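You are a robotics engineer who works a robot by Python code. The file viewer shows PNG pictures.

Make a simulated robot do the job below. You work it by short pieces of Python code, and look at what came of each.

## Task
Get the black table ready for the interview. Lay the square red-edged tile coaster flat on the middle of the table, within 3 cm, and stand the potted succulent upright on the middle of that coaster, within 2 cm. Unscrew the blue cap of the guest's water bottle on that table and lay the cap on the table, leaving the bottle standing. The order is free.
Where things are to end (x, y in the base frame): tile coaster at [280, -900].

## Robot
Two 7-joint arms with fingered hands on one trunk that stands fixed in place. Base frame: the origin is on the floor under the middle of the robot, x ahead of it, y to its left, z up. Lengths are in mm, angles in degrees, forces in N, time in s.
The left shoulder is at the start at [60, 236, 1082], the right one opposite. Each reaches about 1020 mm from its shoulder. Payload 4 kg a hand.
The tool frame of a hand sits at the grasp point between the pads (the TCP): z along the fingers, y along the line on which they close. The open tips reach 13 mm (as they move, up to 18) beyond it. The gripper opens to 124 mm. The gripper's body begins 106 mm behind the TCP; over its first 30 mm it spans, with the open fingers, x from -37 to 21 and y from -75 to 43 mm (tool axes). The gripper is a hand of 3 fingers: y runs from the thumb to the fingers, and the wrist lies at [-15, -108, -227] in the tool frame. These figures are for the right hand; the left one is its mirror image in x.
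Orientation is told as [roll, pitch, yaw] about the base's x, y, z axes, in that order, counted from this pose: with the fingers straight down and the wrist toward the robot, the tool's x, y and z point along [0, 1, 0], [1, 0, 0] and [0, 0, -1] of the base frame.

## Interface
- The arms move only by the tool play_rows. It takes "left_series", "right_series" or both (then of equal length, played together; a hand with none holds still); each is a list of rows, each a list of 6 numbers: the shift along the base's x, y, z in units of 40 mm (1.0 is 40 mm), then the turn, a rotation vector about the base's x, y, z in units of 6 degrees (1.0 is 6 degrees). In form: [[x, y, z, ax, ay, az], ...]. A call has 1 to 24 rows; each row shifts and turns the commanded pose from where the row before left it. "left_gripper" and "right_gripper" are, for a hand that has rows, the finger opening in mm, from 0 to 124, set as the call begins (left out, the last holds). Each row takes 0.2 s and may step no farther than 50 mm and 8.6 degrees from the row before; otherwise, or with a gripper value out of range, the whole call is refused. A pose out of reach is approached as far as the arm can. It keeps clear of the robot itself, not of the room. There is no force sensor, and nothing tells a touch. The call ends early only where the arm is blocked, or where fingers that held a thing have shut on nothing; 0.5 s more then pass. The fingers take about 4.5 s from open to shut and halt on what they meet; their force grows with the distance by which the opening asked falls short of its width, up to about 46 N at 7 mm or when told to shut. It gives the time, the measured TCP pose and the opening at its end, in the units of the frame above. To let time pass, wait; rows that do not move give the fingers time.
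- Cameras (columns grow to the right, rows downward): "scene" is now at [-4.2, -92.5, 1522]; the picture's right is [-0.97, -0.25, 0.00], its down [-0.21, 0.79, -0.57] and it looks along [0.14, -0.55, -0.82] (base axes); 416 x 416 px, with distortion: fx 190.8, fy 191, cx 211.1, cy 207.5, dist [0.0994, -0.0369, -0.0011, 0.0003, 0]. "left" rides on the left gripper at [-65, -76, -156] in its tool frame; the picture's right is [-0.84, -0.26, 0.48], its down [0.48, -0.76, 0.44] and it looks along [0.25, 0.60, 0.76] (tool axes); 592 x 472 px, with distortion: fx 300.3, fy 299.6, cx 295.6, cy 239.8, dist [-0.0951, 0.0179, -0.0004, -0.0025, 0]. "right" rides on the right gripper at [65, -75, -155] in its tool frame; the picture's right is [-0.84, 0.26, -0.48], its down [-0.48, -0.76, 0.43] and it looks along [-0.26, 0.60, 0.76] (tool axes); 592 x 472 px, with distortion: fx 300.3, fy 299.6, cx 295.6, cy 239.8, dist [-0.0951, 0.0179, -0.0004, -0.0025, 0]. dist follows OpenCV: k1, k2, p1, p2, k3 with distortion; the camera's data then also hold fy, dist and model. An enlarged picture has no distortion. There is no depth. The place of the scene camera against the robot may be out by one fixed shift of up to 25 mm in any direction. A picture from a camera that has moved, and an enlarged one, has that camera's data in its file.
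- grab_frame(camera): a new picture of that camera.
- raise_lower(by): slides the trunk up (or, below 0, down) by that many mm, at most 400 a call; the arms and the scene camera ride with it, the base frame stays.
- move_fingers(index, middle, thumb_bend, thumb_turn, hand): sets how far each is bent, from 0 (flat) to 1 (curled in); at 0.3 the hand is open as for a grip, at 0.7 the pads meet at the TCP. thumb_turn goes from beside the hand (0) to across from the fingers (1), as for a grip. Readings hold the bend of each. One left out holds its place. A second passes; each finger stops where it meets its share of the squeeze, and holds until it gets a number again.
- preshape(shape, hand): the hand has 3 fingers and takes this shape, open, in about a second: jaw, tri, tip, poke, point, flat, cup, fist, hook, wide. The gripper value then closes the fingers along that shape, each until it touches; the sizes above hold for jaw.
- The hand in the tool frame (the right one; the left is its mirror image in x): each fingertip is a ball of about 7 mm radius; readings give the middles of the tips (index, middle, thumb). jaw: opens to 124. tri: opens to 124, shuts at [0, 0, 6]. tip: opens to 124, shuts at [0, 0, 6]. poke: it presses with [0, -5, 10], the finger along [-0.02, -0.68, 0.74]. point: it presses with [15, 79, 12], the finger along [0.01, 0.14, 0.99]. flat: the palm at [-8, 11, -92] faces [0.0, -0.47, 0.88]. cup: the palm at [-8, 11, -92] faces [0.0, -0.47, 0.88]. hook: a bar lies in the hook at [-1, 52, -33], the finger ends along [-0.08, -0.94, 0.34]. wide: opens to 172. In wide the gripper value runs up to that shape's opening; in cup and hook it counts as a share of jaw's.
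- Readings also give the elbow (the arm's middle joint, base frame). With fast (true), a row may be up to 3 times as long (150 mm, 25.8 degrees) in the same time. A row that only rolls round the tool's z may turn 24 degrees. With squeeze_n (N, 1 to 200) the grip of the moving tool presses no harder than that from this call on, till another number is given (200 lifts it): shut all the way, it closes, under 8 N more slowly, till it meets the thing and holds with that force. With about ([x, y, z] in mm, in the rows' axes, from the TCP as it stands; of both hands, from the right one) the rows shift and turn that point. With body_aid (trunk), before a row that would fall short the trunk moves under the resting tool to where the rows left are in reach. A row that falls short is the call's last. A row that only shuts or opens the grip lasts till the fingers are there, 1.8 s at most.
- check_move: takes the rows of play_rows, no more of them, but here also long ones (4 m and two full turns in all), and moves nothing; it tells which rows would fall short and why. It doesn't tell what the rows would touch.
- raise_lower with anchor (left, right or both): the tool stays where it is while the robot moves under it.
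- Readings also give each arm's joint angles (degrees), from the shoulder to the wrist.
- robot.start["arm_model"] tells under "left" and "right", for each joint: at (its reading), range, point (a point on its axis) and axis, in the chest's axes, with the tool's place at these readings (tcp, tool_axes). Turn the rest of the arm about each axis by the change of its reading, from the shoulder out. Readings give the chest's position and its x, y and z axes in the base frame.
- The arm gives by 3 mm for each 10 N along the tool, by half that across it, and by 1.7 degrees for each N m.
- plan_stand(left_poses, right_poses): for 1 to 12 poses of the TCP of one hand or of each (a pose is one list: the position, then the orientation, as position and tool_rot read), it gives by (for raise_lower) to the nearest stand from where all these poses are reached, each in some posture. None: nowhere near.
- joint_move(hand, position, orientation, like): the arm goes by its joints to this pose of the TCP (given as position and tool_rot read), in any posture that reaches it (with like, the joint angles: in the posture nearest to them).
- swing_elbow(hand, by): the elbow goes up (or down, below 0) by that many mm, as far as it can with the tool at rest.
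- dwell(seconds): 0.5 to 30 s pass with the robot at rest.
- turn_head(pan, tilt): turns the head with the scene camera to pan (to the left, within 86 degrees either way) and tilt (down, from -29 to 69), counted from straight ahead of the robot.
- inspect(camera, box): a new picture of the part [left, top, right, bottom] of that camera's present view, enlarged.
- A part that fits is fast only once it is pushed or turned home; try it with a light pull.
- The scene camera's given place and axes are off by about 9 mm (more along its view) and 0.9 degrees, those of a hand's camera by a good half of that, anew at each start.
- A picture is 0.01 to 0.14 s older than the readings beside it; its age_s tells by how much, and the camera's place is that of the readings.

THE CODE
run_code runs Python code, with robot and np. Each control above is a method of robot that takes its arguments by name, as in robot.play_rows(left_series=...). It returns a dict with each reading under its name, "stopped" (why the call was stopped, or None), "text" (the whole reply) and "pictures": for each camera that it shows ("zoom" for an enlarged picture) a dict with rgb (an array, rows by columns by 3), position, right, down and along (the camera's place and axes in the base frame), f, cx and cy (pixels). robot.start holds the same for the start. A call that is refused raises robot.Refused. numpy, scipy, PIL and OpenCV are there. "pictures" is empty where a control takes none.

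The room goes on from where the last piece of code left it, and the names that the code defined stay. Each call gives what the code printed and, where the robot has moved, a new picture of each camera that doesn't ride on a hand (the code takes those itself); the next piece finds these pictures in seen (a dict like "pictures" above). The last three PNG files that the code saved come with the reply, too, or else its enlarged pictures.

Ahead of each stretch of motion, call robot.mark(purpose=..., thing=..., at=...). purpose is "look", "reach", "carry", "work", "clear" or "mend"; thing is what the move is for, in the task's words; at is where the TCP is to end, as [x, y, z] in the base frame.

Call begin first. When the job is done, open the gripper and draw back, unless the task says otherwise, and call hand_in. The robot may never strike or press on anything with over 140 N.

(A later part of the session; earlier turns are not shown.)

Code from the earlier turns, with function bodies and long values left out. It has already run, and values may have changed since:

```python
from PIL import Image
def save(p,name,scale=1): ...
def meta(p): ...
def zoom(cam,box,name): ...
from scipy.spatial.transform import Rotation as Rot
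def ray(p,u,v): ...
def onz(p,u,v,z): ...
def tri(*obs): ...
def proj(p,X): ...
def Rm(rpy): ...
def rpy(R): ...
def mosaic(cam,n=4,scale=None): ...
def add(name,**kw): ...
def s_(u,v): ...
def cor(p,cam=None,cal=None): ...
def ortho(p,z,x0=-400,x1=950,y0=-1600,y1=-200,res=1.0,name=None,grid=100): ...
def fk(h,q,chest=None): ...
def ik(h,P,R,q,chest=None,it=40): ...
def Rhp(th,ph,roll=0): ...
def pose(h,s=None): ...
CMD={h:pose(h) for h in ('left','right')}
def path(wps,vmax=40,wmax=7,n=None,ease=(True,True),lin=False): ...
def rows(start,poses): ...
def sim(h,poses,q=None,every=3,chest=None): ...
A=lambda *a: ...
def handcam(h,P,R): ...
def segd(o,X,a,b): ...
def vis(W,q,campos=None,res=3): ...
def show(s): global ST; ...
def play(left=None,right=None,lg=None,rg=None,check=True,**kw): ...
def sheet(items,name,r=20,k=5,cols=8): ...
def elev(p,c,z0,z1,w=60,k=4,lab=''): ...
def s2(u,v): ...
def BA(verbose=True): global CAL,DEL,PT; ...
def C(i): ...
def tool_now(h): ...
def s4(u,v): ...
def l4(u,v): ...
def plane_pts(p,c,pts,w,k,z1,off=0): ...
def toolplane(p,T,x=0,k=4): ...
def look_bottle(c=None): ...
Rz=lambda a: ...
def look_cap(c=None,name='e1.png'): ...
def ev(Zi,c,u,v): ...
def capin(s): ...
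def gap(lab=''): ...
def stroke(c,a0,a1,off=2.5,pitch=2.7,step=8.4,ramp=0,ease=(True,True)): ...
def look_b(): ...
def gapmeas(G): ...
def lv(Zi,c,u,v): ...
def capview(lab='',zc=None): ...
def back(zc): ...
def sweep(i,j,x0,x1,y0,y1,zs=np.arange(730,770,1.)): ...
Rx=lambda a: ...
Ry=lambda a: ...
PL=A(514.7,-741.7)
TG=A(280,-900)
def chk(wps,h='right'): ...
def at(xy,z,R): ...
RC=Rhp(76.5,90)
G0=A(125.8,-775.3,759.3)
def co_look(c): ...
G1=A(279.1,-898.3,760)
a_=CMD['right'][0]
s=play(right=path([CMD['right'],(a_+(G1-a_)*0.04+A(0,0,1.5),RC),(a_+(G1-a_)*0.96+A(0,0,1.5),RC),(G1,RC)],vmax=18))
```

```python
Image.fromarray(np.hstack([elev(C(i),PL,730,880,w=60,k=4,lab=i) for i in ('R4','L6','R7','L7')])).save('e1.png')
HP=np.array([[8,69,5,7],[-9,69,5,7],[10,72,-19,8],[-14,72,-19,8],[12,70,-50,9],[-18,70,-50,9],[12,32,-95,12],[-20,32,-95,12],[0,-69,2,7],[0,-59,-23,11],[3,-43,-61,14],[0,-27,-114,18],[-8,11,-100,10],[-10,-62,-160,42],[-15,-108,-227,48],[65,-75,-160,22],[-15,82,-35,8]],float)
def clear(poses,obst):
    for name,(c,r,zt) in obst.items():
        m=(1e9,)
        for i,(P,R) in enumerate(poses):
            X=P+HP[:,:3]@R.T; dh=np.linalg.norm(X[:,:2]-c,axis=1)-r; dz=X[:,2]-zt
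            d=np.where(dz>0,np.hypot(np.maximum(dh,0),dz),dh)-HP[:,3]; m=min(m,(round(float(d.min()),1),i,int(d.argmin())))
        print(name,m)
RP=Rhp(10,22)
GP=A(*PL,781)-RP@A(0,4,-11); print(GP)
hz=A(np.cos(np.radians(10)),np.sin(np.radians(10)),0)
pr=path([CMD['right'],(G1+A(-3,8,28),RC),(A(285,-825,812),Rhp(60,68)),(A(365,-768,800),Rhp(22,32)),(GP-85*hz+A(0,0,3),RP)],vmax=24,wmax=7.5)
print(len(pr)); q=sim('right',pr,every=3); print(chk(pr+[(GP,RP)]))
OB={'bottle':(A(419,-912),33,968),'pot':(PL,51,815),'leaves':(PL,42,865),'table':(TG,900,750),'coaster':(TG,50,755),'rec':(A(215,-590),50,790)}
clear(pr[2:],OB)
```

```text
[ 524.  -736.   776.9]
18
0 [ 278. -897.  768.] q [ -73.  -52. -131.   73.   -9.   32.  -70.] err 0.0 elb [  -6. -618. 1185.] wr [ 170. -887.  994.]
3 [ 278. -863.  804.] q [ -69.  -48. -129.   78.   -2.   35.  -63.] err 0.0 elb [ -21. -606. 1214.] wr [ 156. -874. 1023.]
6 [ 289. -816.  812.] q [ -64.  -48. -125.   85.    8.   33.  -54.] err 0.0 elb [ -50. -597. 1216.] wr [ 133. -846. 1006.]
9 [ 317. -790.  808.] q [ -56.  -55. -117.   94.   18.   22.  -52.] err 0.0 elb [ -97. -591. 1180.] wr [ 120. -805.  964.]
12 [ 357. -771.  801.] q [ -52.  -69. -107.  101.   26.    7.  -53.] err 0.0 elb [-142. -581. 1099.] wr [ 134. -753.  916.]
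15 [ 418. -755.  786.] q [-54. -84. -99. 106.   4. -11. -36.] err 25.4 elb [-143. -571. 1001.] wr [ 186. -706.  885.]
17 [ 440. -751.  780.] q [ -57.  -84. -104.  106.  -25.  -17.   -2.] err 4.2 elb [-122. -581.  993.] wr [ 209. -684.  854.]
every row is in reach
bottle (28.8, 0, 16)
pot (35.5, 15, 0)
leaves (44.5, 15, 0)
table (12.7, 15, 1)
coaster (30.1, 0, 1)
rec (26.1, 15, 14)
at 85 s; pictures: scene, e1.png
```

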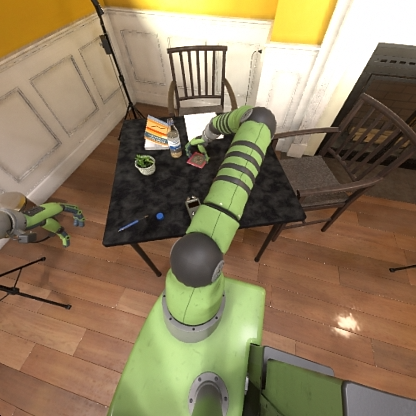

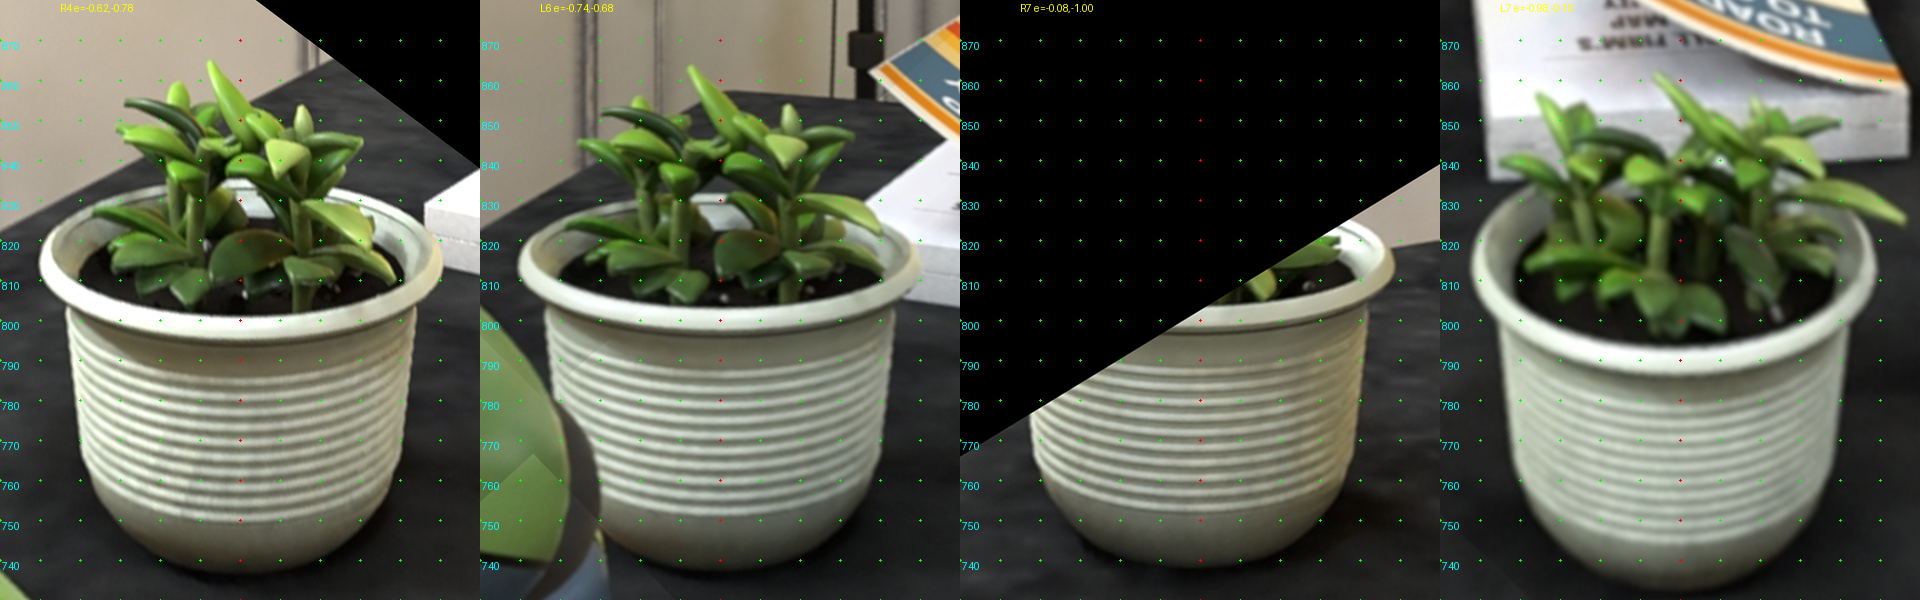

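```python
PL=A(515.2,-741.2)
hd=lambda a: A(np.cos(np.radians(a)),np.sin(np.radians(a)),0)
RP=Rhp(37,21)
GP=A(*PL,780.5)-RP@A(0,4,-11); print(GP)
pr=path([CMD['right'],(G1+A(-3,8,28),RC),(A(285,-820,812),Rhp(64,66)),(A(365,-770,797),Rhp(44,32)),(GP-70*hd(28)+A(0,0,2),RP)],vmax=24,wmax=7.5)
pr2=path([pr[-1],(GP-30*hd(37),RP),(GP,RP)],vmax=16)
print(len(pr),len(pr2)); q=sim('right',pr+pr2,every=3); print(chk(pr+[(GP,RP)]))
OB={'bottle':(A(419,-912),33,968),'potbody':(PL,43,815),'table':(TG,900,750),'rec':(A(215,-590),50,790),'book':(A(590,-920),25,835)}
clear(pr[2:]+pr2,OB)
RT=Rhp(15,21); CO2=A(279.3,-898.5)
po=lambda xy,z,R:(A(xy[0],xy[1],z)-R@A(0,4,-11),R)
pr3=path([pr2[-1],po(PL+A(-4,0),800,RP),po((370,-765),812,Rhp(28,21)),po((300,-835),812,Rhp(19,21)),po(CO2,803,RT),po(CO2,790,RT)],vmax=22)
q=sim('right',pr3,q,every=3); clear(pr3,{k_:OB[k_] for k_ in ('bottle','rec')})
print('pot-bottle',min(np.linalg.norm((P+R@A(0,4,-11))[:2]-A(419,-912)) for P,R in pr3)-84)
print(chk(pr[::2]+[pr2[-1]]+pr3[::2]+[pr3[-1]]))
```

```text
[ 521.  -731.8  776.6]
17 7
0 [ 278. -897.  768.] q [ -73.  -52. -131.   73.   -9.   32.  -70.] err 0.0 elb [  -6. -618. 1185.] wr [ 170. -887.  994.]
3 [ 278. -861.  804.] q [ -70.  -49. -129.   77.   -3.   37.  -64.] err 0.0 elb [ -20. -608. 1209.] wr [ 156. -879. 1022.]
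6 [ 290. -810.  811.] q [ -65.  -51. -126.   81.    7.   41.  -56.] err 0.0 elb [ -45. -604. 1201.] wr [ 134. -864. 1001.]
9 [ 333. -779.  803.] q [ -63.  -58. -122.   83.   16.   38.  -51.] err 0.0 elb [ -66. -610. 1154.] wr [ 135. -844.  943.]
12 [ 392. -767.  792.] q [ -65.  -67. -118.   83.   23.   34.  -49.] err 0.0 elb [ -65. -616. 1093.] wr [ 166. -824.  886.]
15 [ 451. -765.  780.] q [ -70.  -74. -115.   80.   27.   29.  -49.] err 0.0 elb [ -41. -621. 1045.] wr [ 215. -811.  850.]
18 [ 473. -761.  778.] q [ -71.  -75. -115.   80.   27.   27.  -49.] err 0.0 elb [ -29. -623. 1036.] wr [ 235. -805.  845.]
21 [ 510. -741.  777.] q [ -74.  -76. -114.   81.   28.   23.  -50.] err 0.0 elb [ -12. -626. 1026.] wr [ 272. -786.  844.]
23 [ 521. -732.  777.] q [ -75.  -77. -113.   82.   28.   21.  -51.] err 0.0 elb [  -8. -626. 1023.] wr [ 283. -777.  844.]
every row is in reach
bottle (16.6, 11, 5)
potbody (8.5, 21, 10)
table (9.4, 18, 1)
rec (101.6, 7, 8)
book (76.0, 19, 16)
0 [ 520. -732.  784.] q [ -74.  -76. -113.   83.   28.   21.  -51.] err 0.0 elb [ -10. -626. 1029.] wr [ 282. -777.  851.]
3 [ 473. -737.  804.] q [ -66.  -75. -109.   91.   29.   17.  -52.] err 0.0 elb [ -63. -614. 1042.] wr [ 232. -766.  872.]
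6 [ 409. -748.  808.] q [ -58.  -75. -107.   95.   29.   18.  -53.] err 0.0 elb [-116. -594. 1050.] wr [ 168. -763.  875.]
9 [ 351. -773.  808.] q [ -51.  -76. -106.   96.   30.   19.  -54.] err 0.0 elb [-155. -572. 1054.] wr [ 109. -767.  875.]
12 [ 311. -823.  808.] q [ -49.  -76. -106.   91.   31.   21.  -53.] err 0.0 elb [-164. -566. 1056.] wr [  70. -794.  875.]
15 [ 290. -884.  803.] q [ -53.  -75. -109.   80.   31.   25.  -49.] err 0.0 elb [-142. -580. 1054.] wr [  52. -841.  870.]
17 [ 288. -892.  786.] q [ -54.  -77. -109.   77.   31.   26.  -50.] err 0.0 elb [-138. -581. 1040.] wr [  51. -844.  853.]
bottle (32.0, 7, 16)
rec (101.7, 4, 14)
pot-bottle 54.2267949140693
every row is in reach
at 85 s; pictures: scene
```

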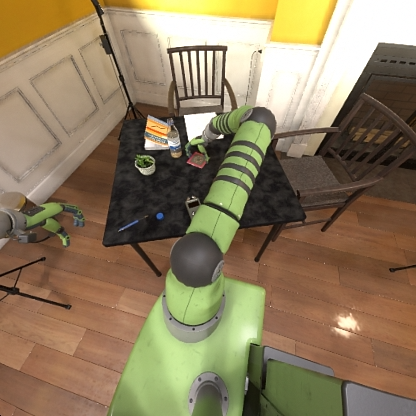

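```python
pr=path([CMD['right'],(G1+A(-3,8,28),RC),(A(280,-812,812),Rhp(60,66)),(A(365,-755,797),Rhp(38,32)),(GP-66*hd(25)+A(0,0,2),RP)],vmax=24,wmax=7.5)
clear(pr[2:],OB); q=sim('right',pr,every=4)
robot.mark(purpose='clear',thing="tile coaster",at=pr[1][0].tolist())
s=play(right=[CMD['right']]*3+pr[:2],rg=124)
robot.mark(purpose='reach',thing="potted succulent",at=GP.tolist())
if s and not s['stopped']: s=play(right=pr[2:])
print(s['right_fingertips'],tool_now('right')[0])
def pot_look(c):
    g=robot.grab_frame(camera='left')['pictures']['left']; u,v=proj(cor(g,'left'),A(*c,790))[0]
    zl=robot.inspect(camera='left',box=[int(u-70),int(max(0,v-55)),int(u+70),int(max(0,v-55)+110)])['pictures']['zoom']
    g=robot.grab_frame(camera='scene')['pictures']['scene']; u,v=proj(cor(g,'scene'),A(*c,790))[0]
    zs=robot.inspect(camera='scene',box=[int(u-35),int(v-35),int(u+35),int(v+35)])['pictures']['zoom']
    zr=robot.inspect(camera='right',box=[100,70,480,440])['pictures']['zoom']
    im=Image.new('RGB',(1650,600)); x=0
    for z in (zl,zs,zr): i=Image.fromarray(np.asarray(z['rgb']).astype(np.uint8)); im.paste(i,(x,0)); x+=i.width
    im.save('z1.png')
    Image.fromarray(np.hstack([elev(cor(z,cm),c,700,890,w=70,k=4,lab=cm) for z,cm in ((zl,'left'),(zs,'scene'),(zr,'right'))])).save('e1.png')
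    return zl,zs,zr
_=pot_look(PL)
```

```text
bottle (25.7, 14, 7)
potbody (19.4, 14, 0)
table (11.4, 14, 1)
rec (84.4, 7, 8)
book (98.3, 14, 16)
0 [ 278. -897.  768.] q [ -73.  -52. -131.   73.   -9.   32.  -70.] err 0.0 elb [  -6. -618. 1185.] wr [ 170. -887.  995.]
4 [ 278. -836.  809.] q [ -67.  -47. -127.   82.    1.   35.  -60.] err 0.0 elb [ -34. -601. 1220.] wr [ 145. -861. 1021.]
8 [ 310. -775.  807.] q [ -59.  -54. -120.   90.   15.   32.  -53.] err 0.0 elb [ -82. -597. 1185.] wr [ 121. -822.  966.]
12 [ 392. -755.  792.] q [ -62.  -68. -115.   89.   25.   26.  -50.] err 0.0 elb [ -87. -608. 1092.] wr [ 163. -796.  887.]
16 [ 461. -760.  779.] q [ -70.  -75. -114.   81.   26.   28.  -49.] err 0.0 elb [ -40. -621. 1037.] wr [ 223. -804.  846.]
t 91.9 stopped None chest [1.7, -2.8, 1083.7]
left [ 480.5 -258.   959.9] [0.2, 0.0, -85.3] dP [ 0.5  2.  -0.1] dR [ 0.  -0.2 -0.3] open 51.2 q [-20.7, 53.0, 32.3, 94.3, -31.7, 27.1, -20.3] elb [370.5, 175.9, 1331.1]
right [ 274.3 -892.4  784.4] [0.1, 0.2, -13.4] dP [-2.1  0.4  0.9] dR [0.1 0.2 0.1] open 117.6 q [-71.4, -49.4, -129.4, 75.5, -8.3, 32.6, -69.6] elb [-13.1, -608.8, 1201.7]
t 95.5 stopped None chest [1.7, -2.7, 1084.6]
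left [ 480.5 -257.9  959.8] [0.2, 0.0, -85.3] dP [ 0.5  2.1 -0.2] dR [ 0.  -0.2 -0.3] open 51.2 q [-20.7, 53.0, 32.2, 94.3, -31.7, 27.0, -20.3] elb [369.6, 176.1, 1331.1]
right [ 459.3 -761.2  781.5] [68.6, 0.1, -53.0] dP [-1.9 -1.5  2.9] dR [-0.2  0.4  0. ] open 117.6 q [-69.3, -74.4, -113.8, 81.6, 26.3, 27.4, -49.0] elb [-42.3, -621.2, 1041.4]
[[8.1, 68.9, 5.1], [-9.5, 70.2, 5.6], [1.3, -69.7, 2.3]] [ 461.2 -759.   781.1]
at 96 s; pictures: scene, z1.png, e1.png
```

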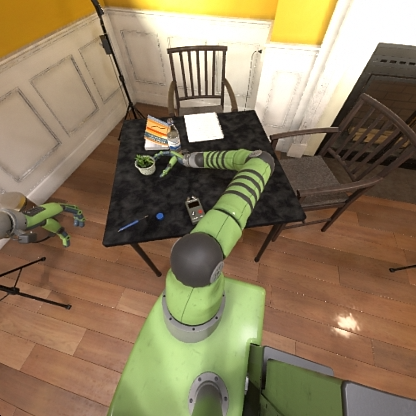

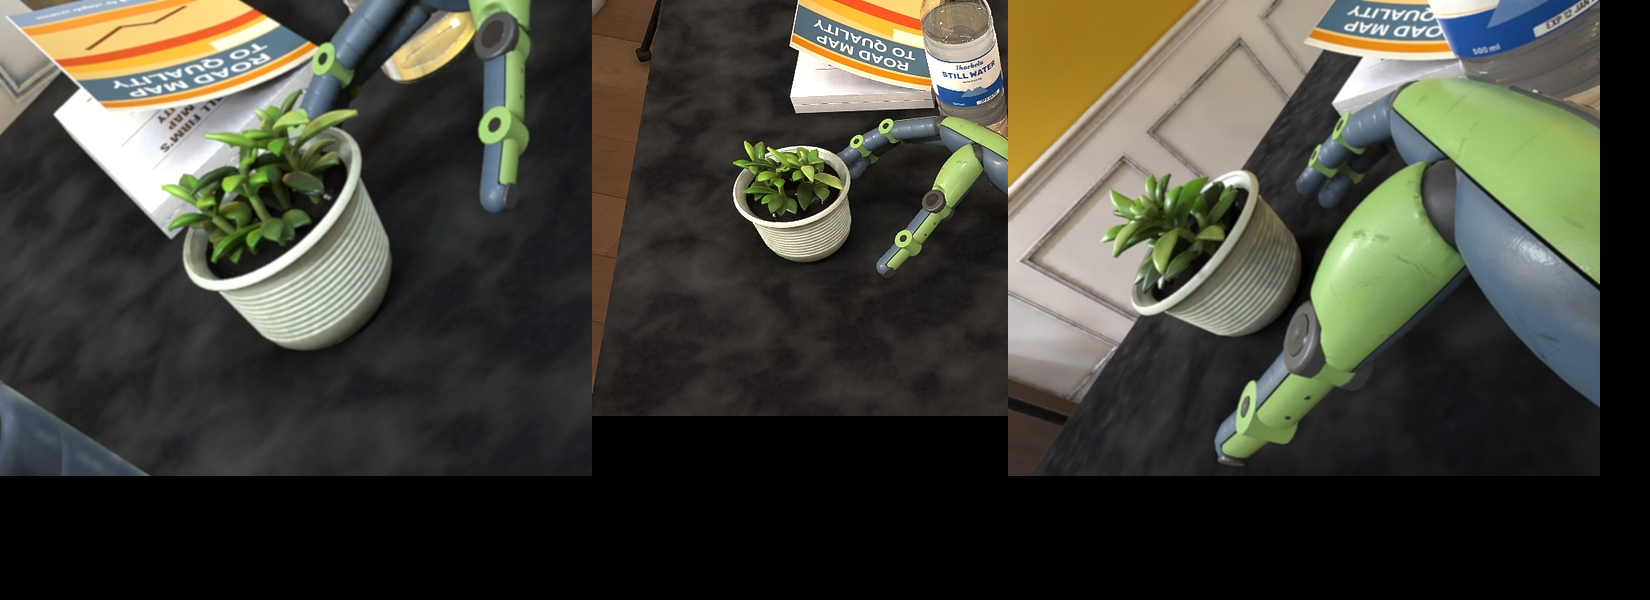

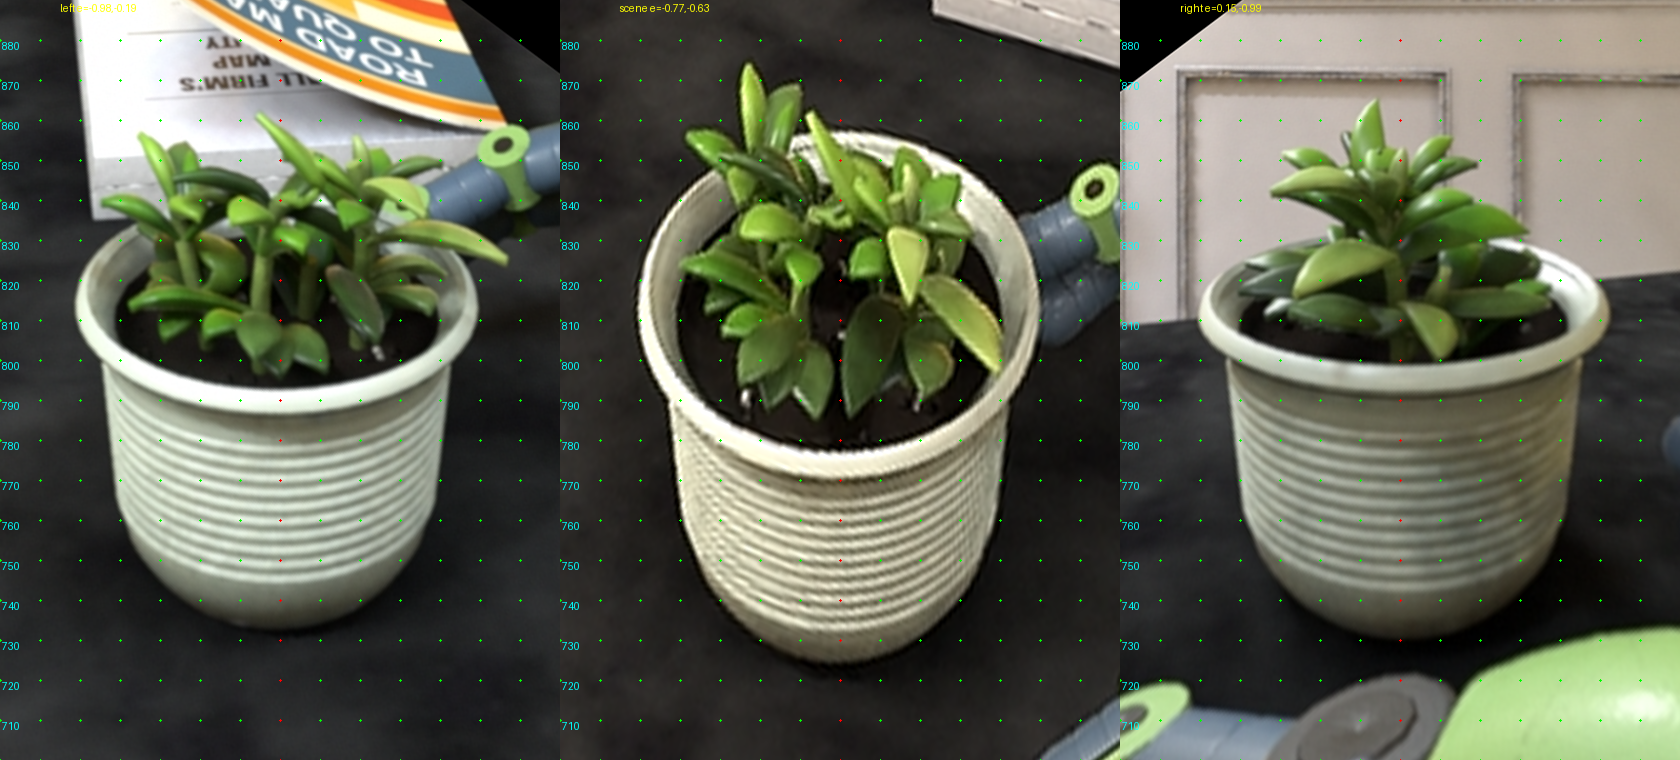

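```python
Rzz=lambda a: Rot.from_euler('z',a,degrees=True).as_matrix()
Rpot=lambda th: Rhp(th,19)@Rzz(-5)
RP=Rpot(37)
GP=A(*PL,772.5)+18*hd(37)-7*hd(37-90); print(GP)
pr2=path([CMD['right'],(GP-34*hd(39)+A(0,0,1),RP),(GP,RP)],vmax=16)
clear(pr2,OB); q=sim('right',pr2,every=3)
robot.mark(purpose='reach',thing="potted succulent",at=GP.tolist())
s=play(right=pr2)
print(s['right_fingertips'],tool_now('right')[0])
_=pot_look(PL)
```

```text
[ 525.4 -724.8  772.5]
bottle (25.6, 0, 7)
potbody (7.1, 6, 10)
table (9.2, 5, 8)
rec (102.0, 6, 14)
book (77.1, 3, 16)
0 [ 466. -759.  778.] q [ -70.  -76. -114.   80.   26.   28.  -50.] err 0.0 elb [ -37. -621. 1032.] wr [ 228. -804.  843.]
3 [ 503. -744.  773.] q [ -73.  -80. -111.   78.   25.   28.  -54.] err 0.0 elb [ -18. -620. 1001.] wr [ 261. -793.  824.]
6 [ 525. -725.  773.] q [ -74.  -82. -110.   80.   26.   24.  -55.] err 0.0 elb [ -10. -619.  993.] wr [ 284. -774.  823.]
t 97.5 stopped None chest [2.7, -2.6, 1083.6]
left [ 480.6 -257.9  959.9] [0.2, 0.0, -85.3] dP [ 0.6  2.1 -0.1] dR [ 0.  -0.2 -0.3] open 51.2 q [-20.7, 53.0, 32.2, 94.3, -31.7, 27.0, -20.2] elb [369.6, 176.1, 1331.1]
right [ 522.5 -724.3  773.5] [70.8, -4.4, -51.6] dP [-2.9  0.5  1. ] dR [ 0.2  0.3 -0.2] open 117.6 q [-73.7, -81.3, -109.3, 81.5, 24.9, 23.0, -54.6] elb [-15.9, -617.1, 992.9]
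[[8.1, 68.9, 5.1], [-9.5, 70.2, 5.6], [1.3, -69.7, 2.3]] [ 524.3 -724.4  775.2]
at 98 s; pictures: scene, z1.png, e1.png
```

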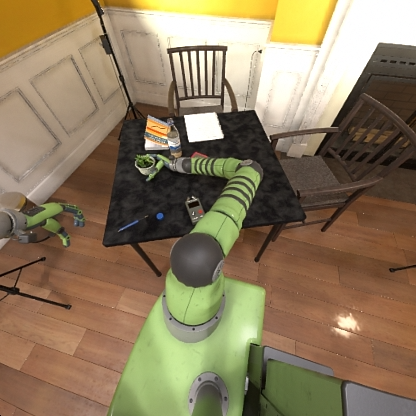

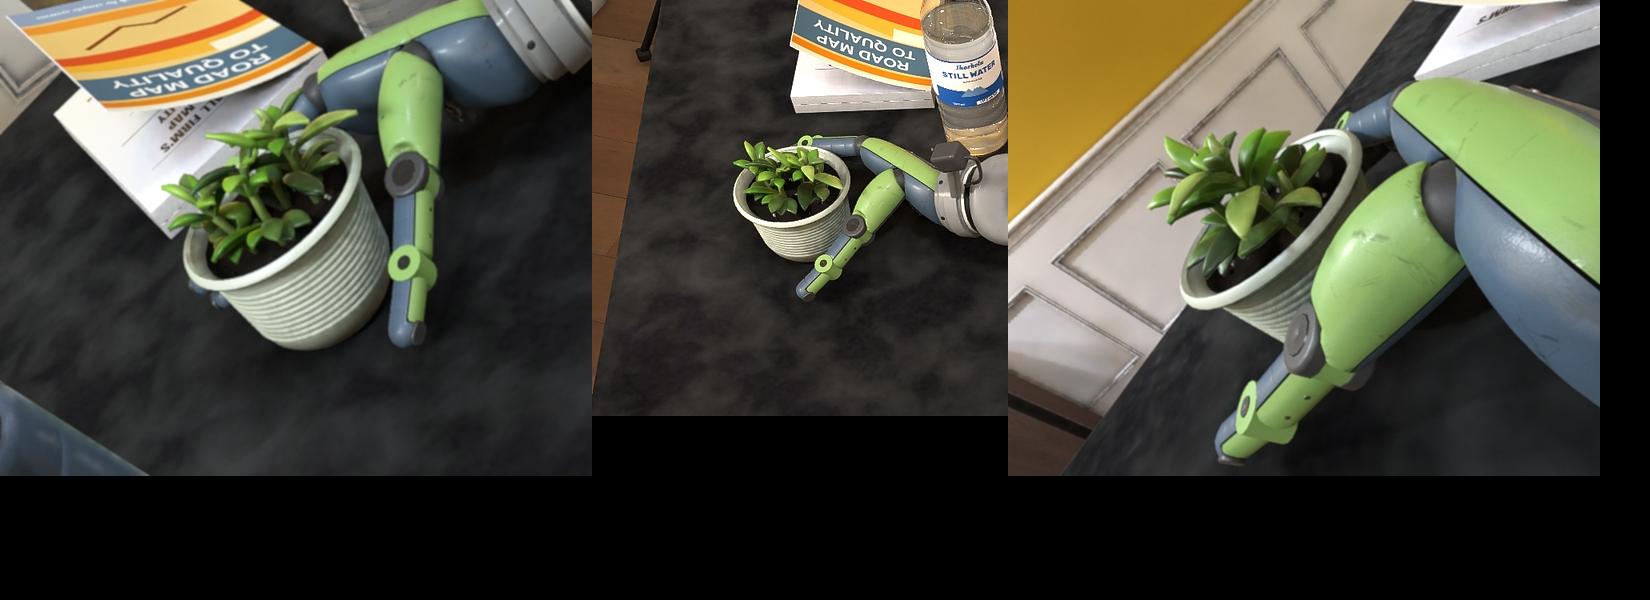

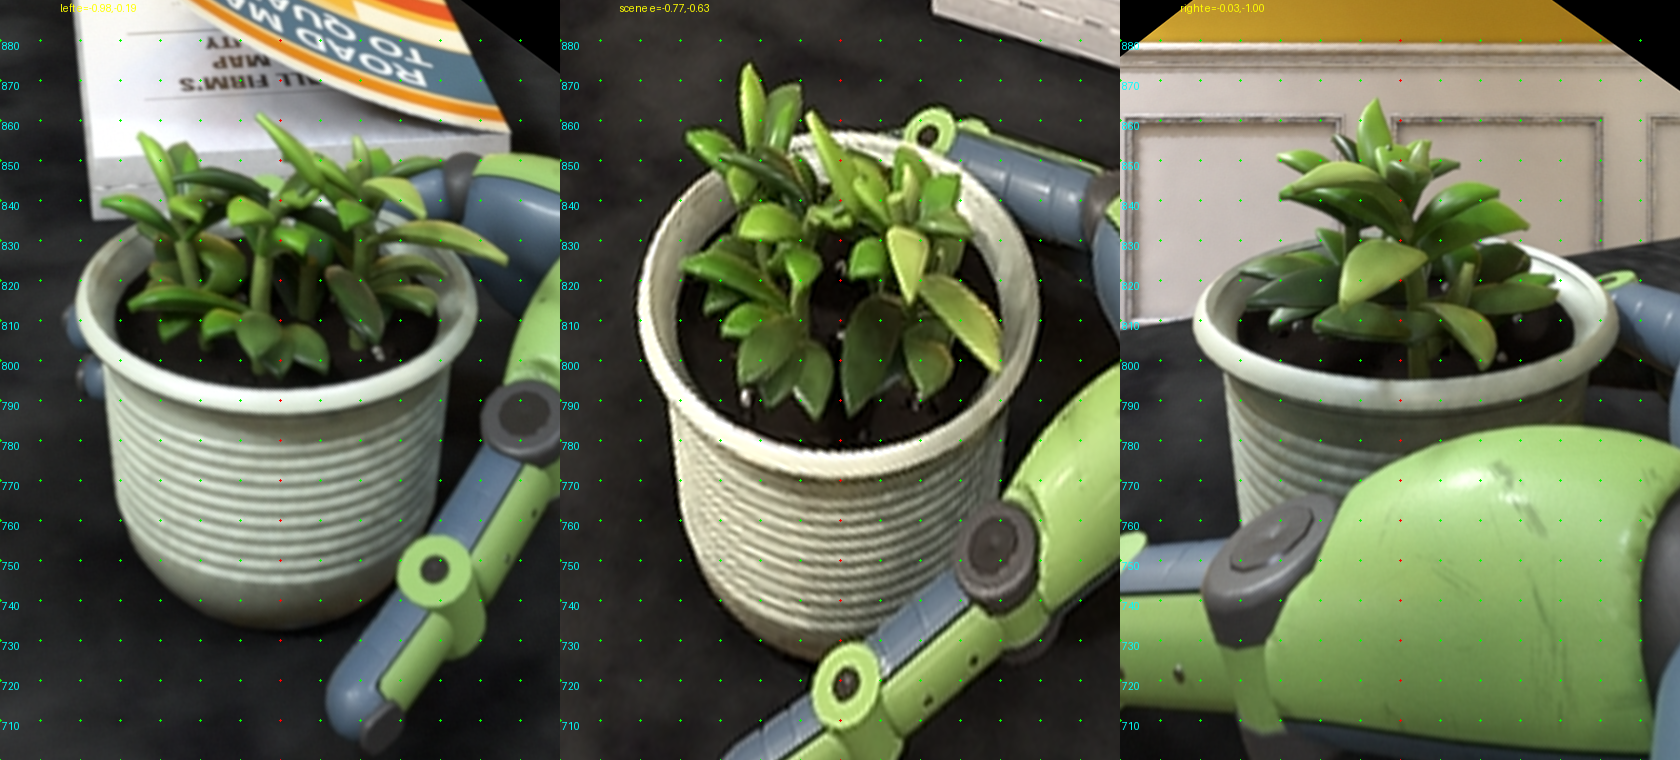

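```python
robot.mark(purpose='reach',thing="potted succulent",at=GP.tolist())
s=play(right=[CMD['right']]*9,rg=0,squeeze_n=20)
print(s['right_fingertips'],s['right_bend'],tool_now('right')[0])
_=pot_look(PL)
```

```text
t 101.6 stopped None chest [2.7, -2.7, 1083.6]
left [ 480.6 -257.9  959.9] [0.2, 0.0, -85.3] dP [ 0.6  2.1 -0.1] dR [ 0.  -0.2 -0.3] open 51.2 q [-20.7, 53.0, 32.2, 94.3, -31.7, 27.0, -20.2] elb [369.6, 176.1, 1331.1]
right [ 522.6 -724.1  773.4] [70.9, -4.4, -51.6] dP [-2.8  0.7  0.9] dR [ 0.2  0.2 -0.2] open 82.4 q [-73.7, -81.4, -109.3, 81.5, 24.9, 23.1, -54.6] elb [-15.9, -617.1, 992.9]
[[6.4, 46.9, 5.1], [-9.0, 41.6, 5.0], [-1.3, -47.9, 5.7]] [0.44, 0.47, 0.42, 1.0] [ 524.3 -724.2  775. ]
at 102 s; pictures: scene, z1.png, e1.png
```

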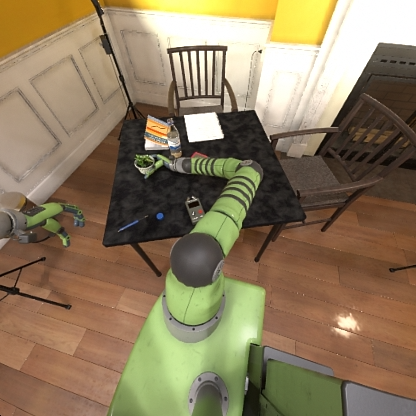

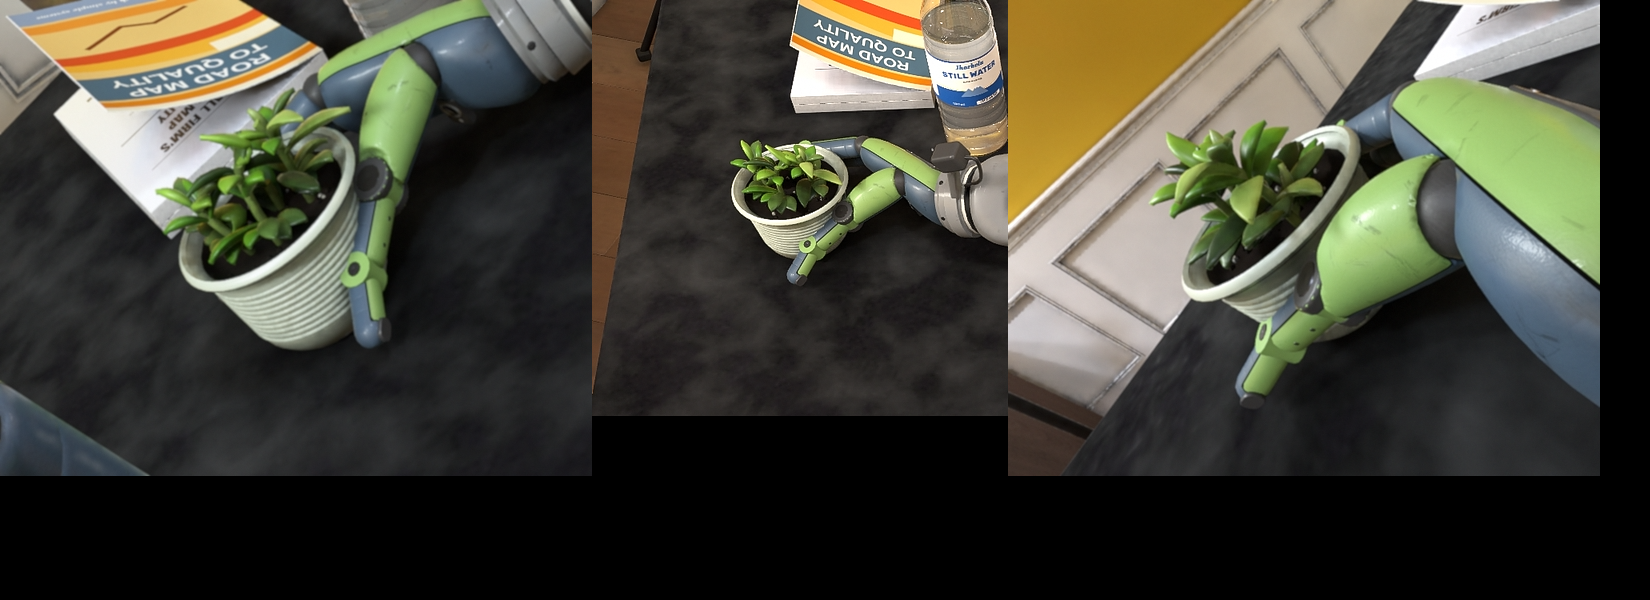

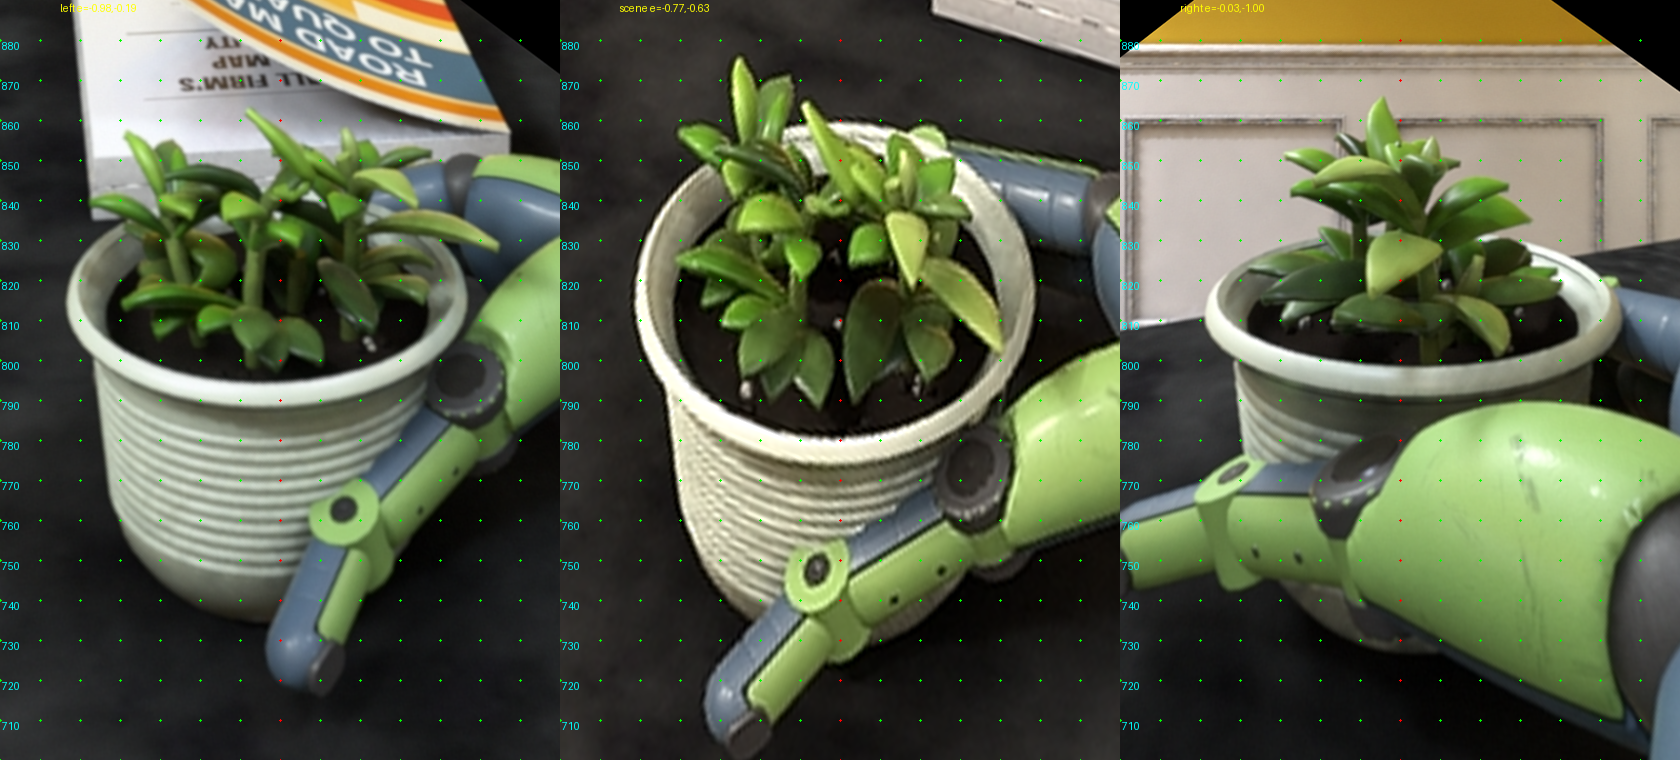

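```python
PLn=A(517,-743)
offp=RP.T@(A(*PLn,GP[2])-GP)
po=lambda xy,dz,th:(A(xy[0],xy[1],GP[2]+dz)-Rpot(th)@offp,Rpot(th))
pr3=path([CMD['right'],po(PLn+A(-4,0),16,37),po((370,-765),26,28),po((300,-835),26,19),po(CO2,20,15),po(CO2,13,15)],vmax=22)
clear(pr3,{k_:OB[k_] for k_ in ('bottle','rec','table')}); print(len(pr3))
robot.mark(purpose='carry',thing="potted succulent",at=po(CO2,5,15)[0].tolist())
s=play(right=pr3[:3])
print(s['right_fingertips'],s['right_bend'],tool_now('right')[0])
c_=CMD['right'][0]+CMD['right'][1]@offp; print(c_-A(0,0,GP[2]))
_=pot_look(c_[:2])
```

```text
bottle (38.4, 7, 16)
rec (86.2, 4, 14)
table (16.4, 0, 8)
18
t 103.0 stopped None chest [2.7, -2.8, 1083.6]
left [ 480.7 -258.   959.8] [0.2, 0.0, -85.3] dP [ 0.7  2.  -0.2] dR [ 0.  -0.2 -0.3] open 51.2 q [-20.7, 53.0, 32.2, 94.3, -31.7, 27.0, -20.3] elb [369.6, 176.1, 1331.1]
right [ 495.9 -724.7  795. ] [70.9, -4.9, -53.7] dP [-0.1  2.1  1.3] dR [-0.2 -0.1  0.1] open 83.2 q [-68.2, -80.3, -106.7, 87.7, 25.1, 20.2, -55.0] elb [-53.8, -611.2, 1007.9]
[[7.4, 45.6, 4.6], [-9.0, 41.6, 5.0], [-1.3, -47.9, 5.7]] [0.45, 0.48, 0.42, 1.0] [ 496.  -725.4  796.8]
[ 486.8 -744.7   21.2]
at 103 s; pictures: scene, z1.png, e1.png
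```

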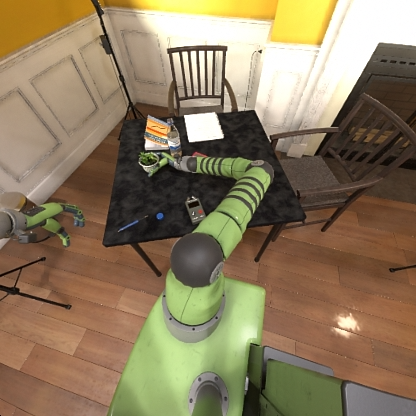

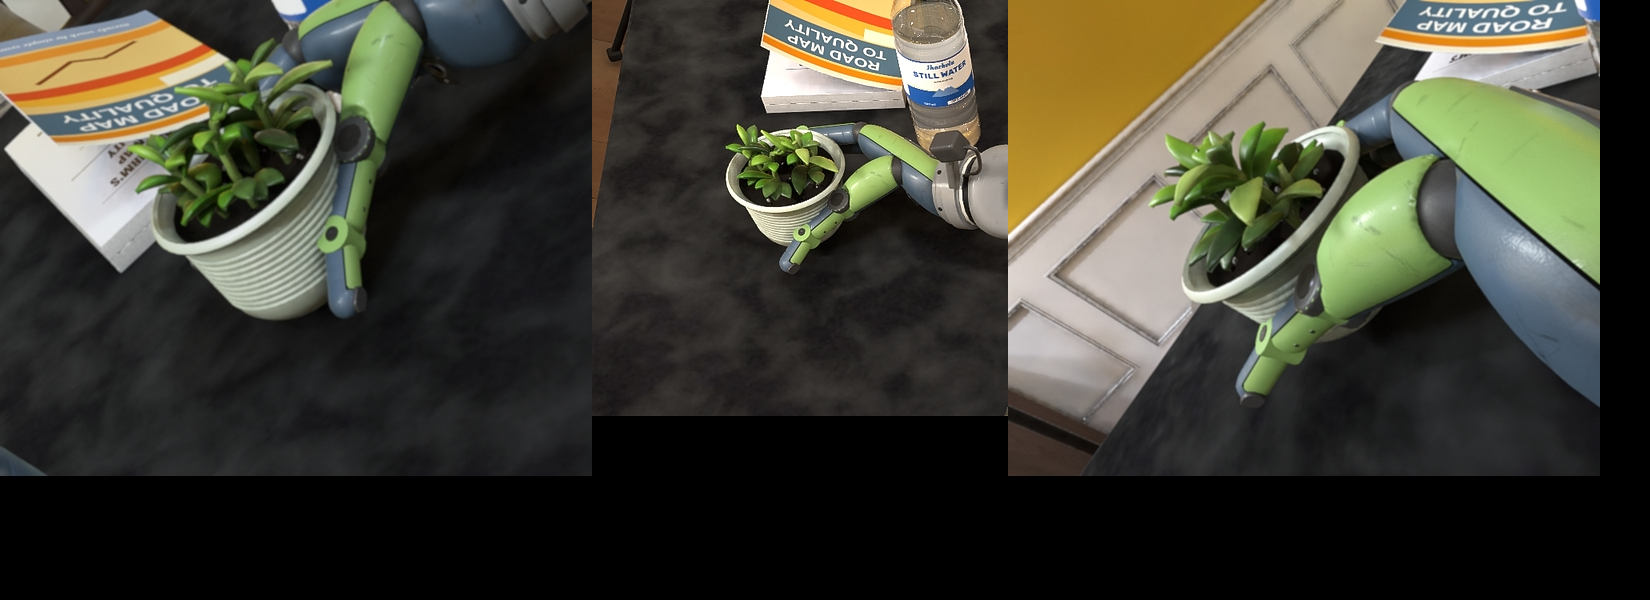

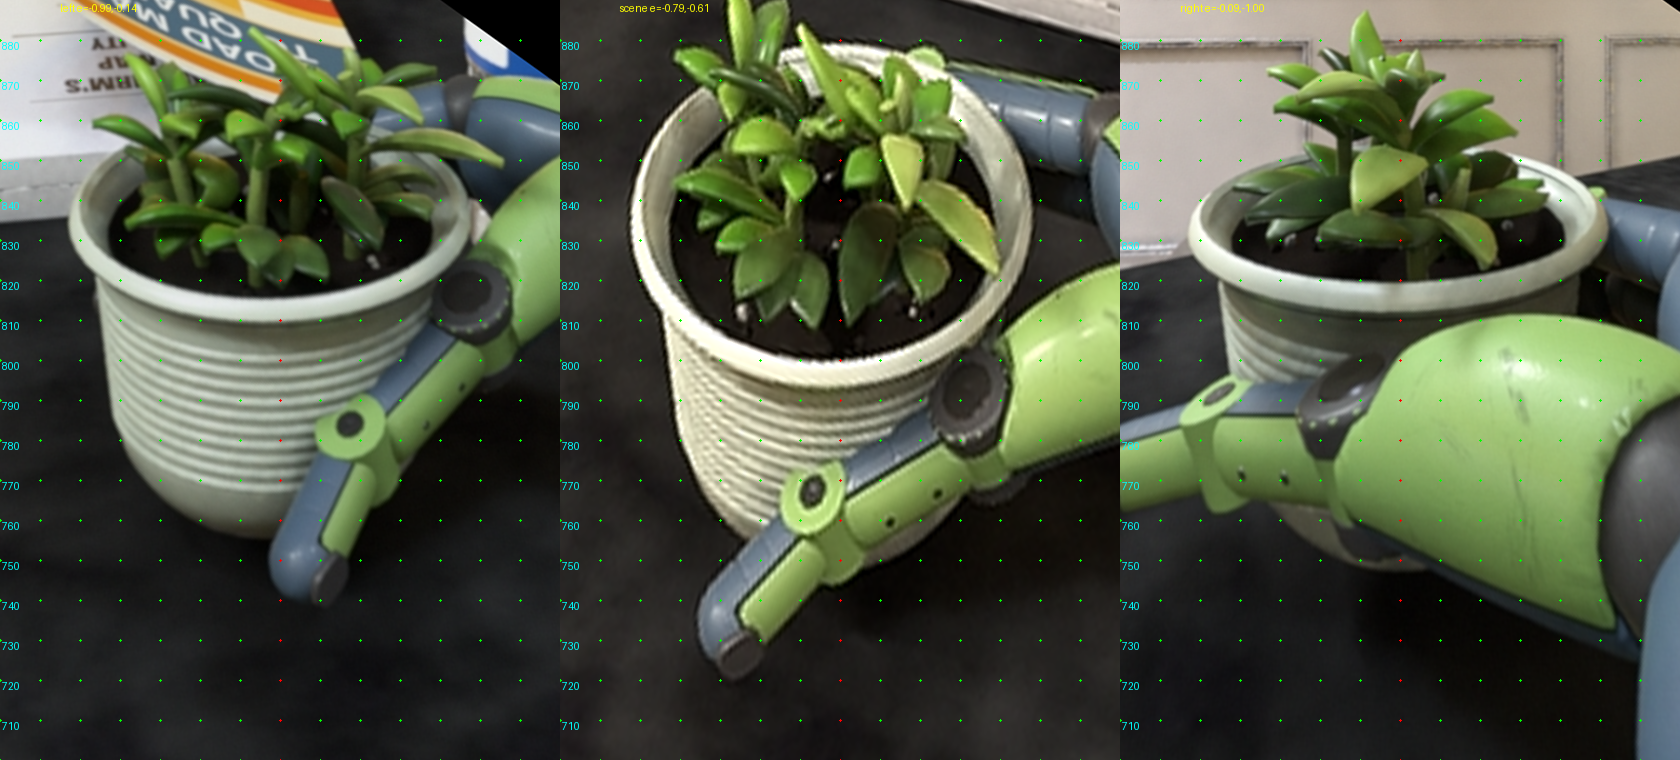

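```python
robot.mark(purpose='carry',thing="potted succulent",at=po(CO2,5,15)[0].tolist())
s=play(right=path([CMD['right'],po((370,-765),26,28),po((300,-835),26,19),po(CO2,20,15),po(CO2,13,15)],vmax=22))
print(s['right_fingertips'],s['right_bend'],tool_now('right')[0])
zl,zs,zr=pot_look(CO2)
Image.fromarray(np.hstack([np.asarray(ortho(cor(z,cm),755.3,x0=200,x1=360,y0=-980,y1=-820,res=0.25,grid=20)) for z,cm in ((zl,'left'),(zs,'scene'))])).save('o1.png')
```

```text
t 106.7 stopped None chest [1.3, -2.9, 1083.9]
left [ 480.4 -258.   960. ] [0.2, 0.0, -85.3] dP [0.4 2.  0. ] dR [ 0.  -0.2 -0.3] open 51.2 q [-20.7, 53.0, 32.3, 94.3, -31.7, 27.1, -20.3] elb [369.6, 176.1, 1331.1]
right [ 293.4 -885.   787.1] [70.7, -4.7, -73.5] dP [-0.5 -0.3  1.6] dR [-0.   0.2 -0.2] open 82.5 q [-54.1, -78.9, -108.3, 77.4, 35.4, 28.6, -58.7] elb [-142.1, -577.4, 1029.2]
[[8.4, 46.0, 5.1], [-8.2, 41.1, 5.8], [-1.3, -47.9, 5.7]] [0.45, 0.48, 0.42, 1.0] [ 294.3 -885.5  787.1]
at 107 s; pictures: scene, z1.png, e1.png, o1.png
```

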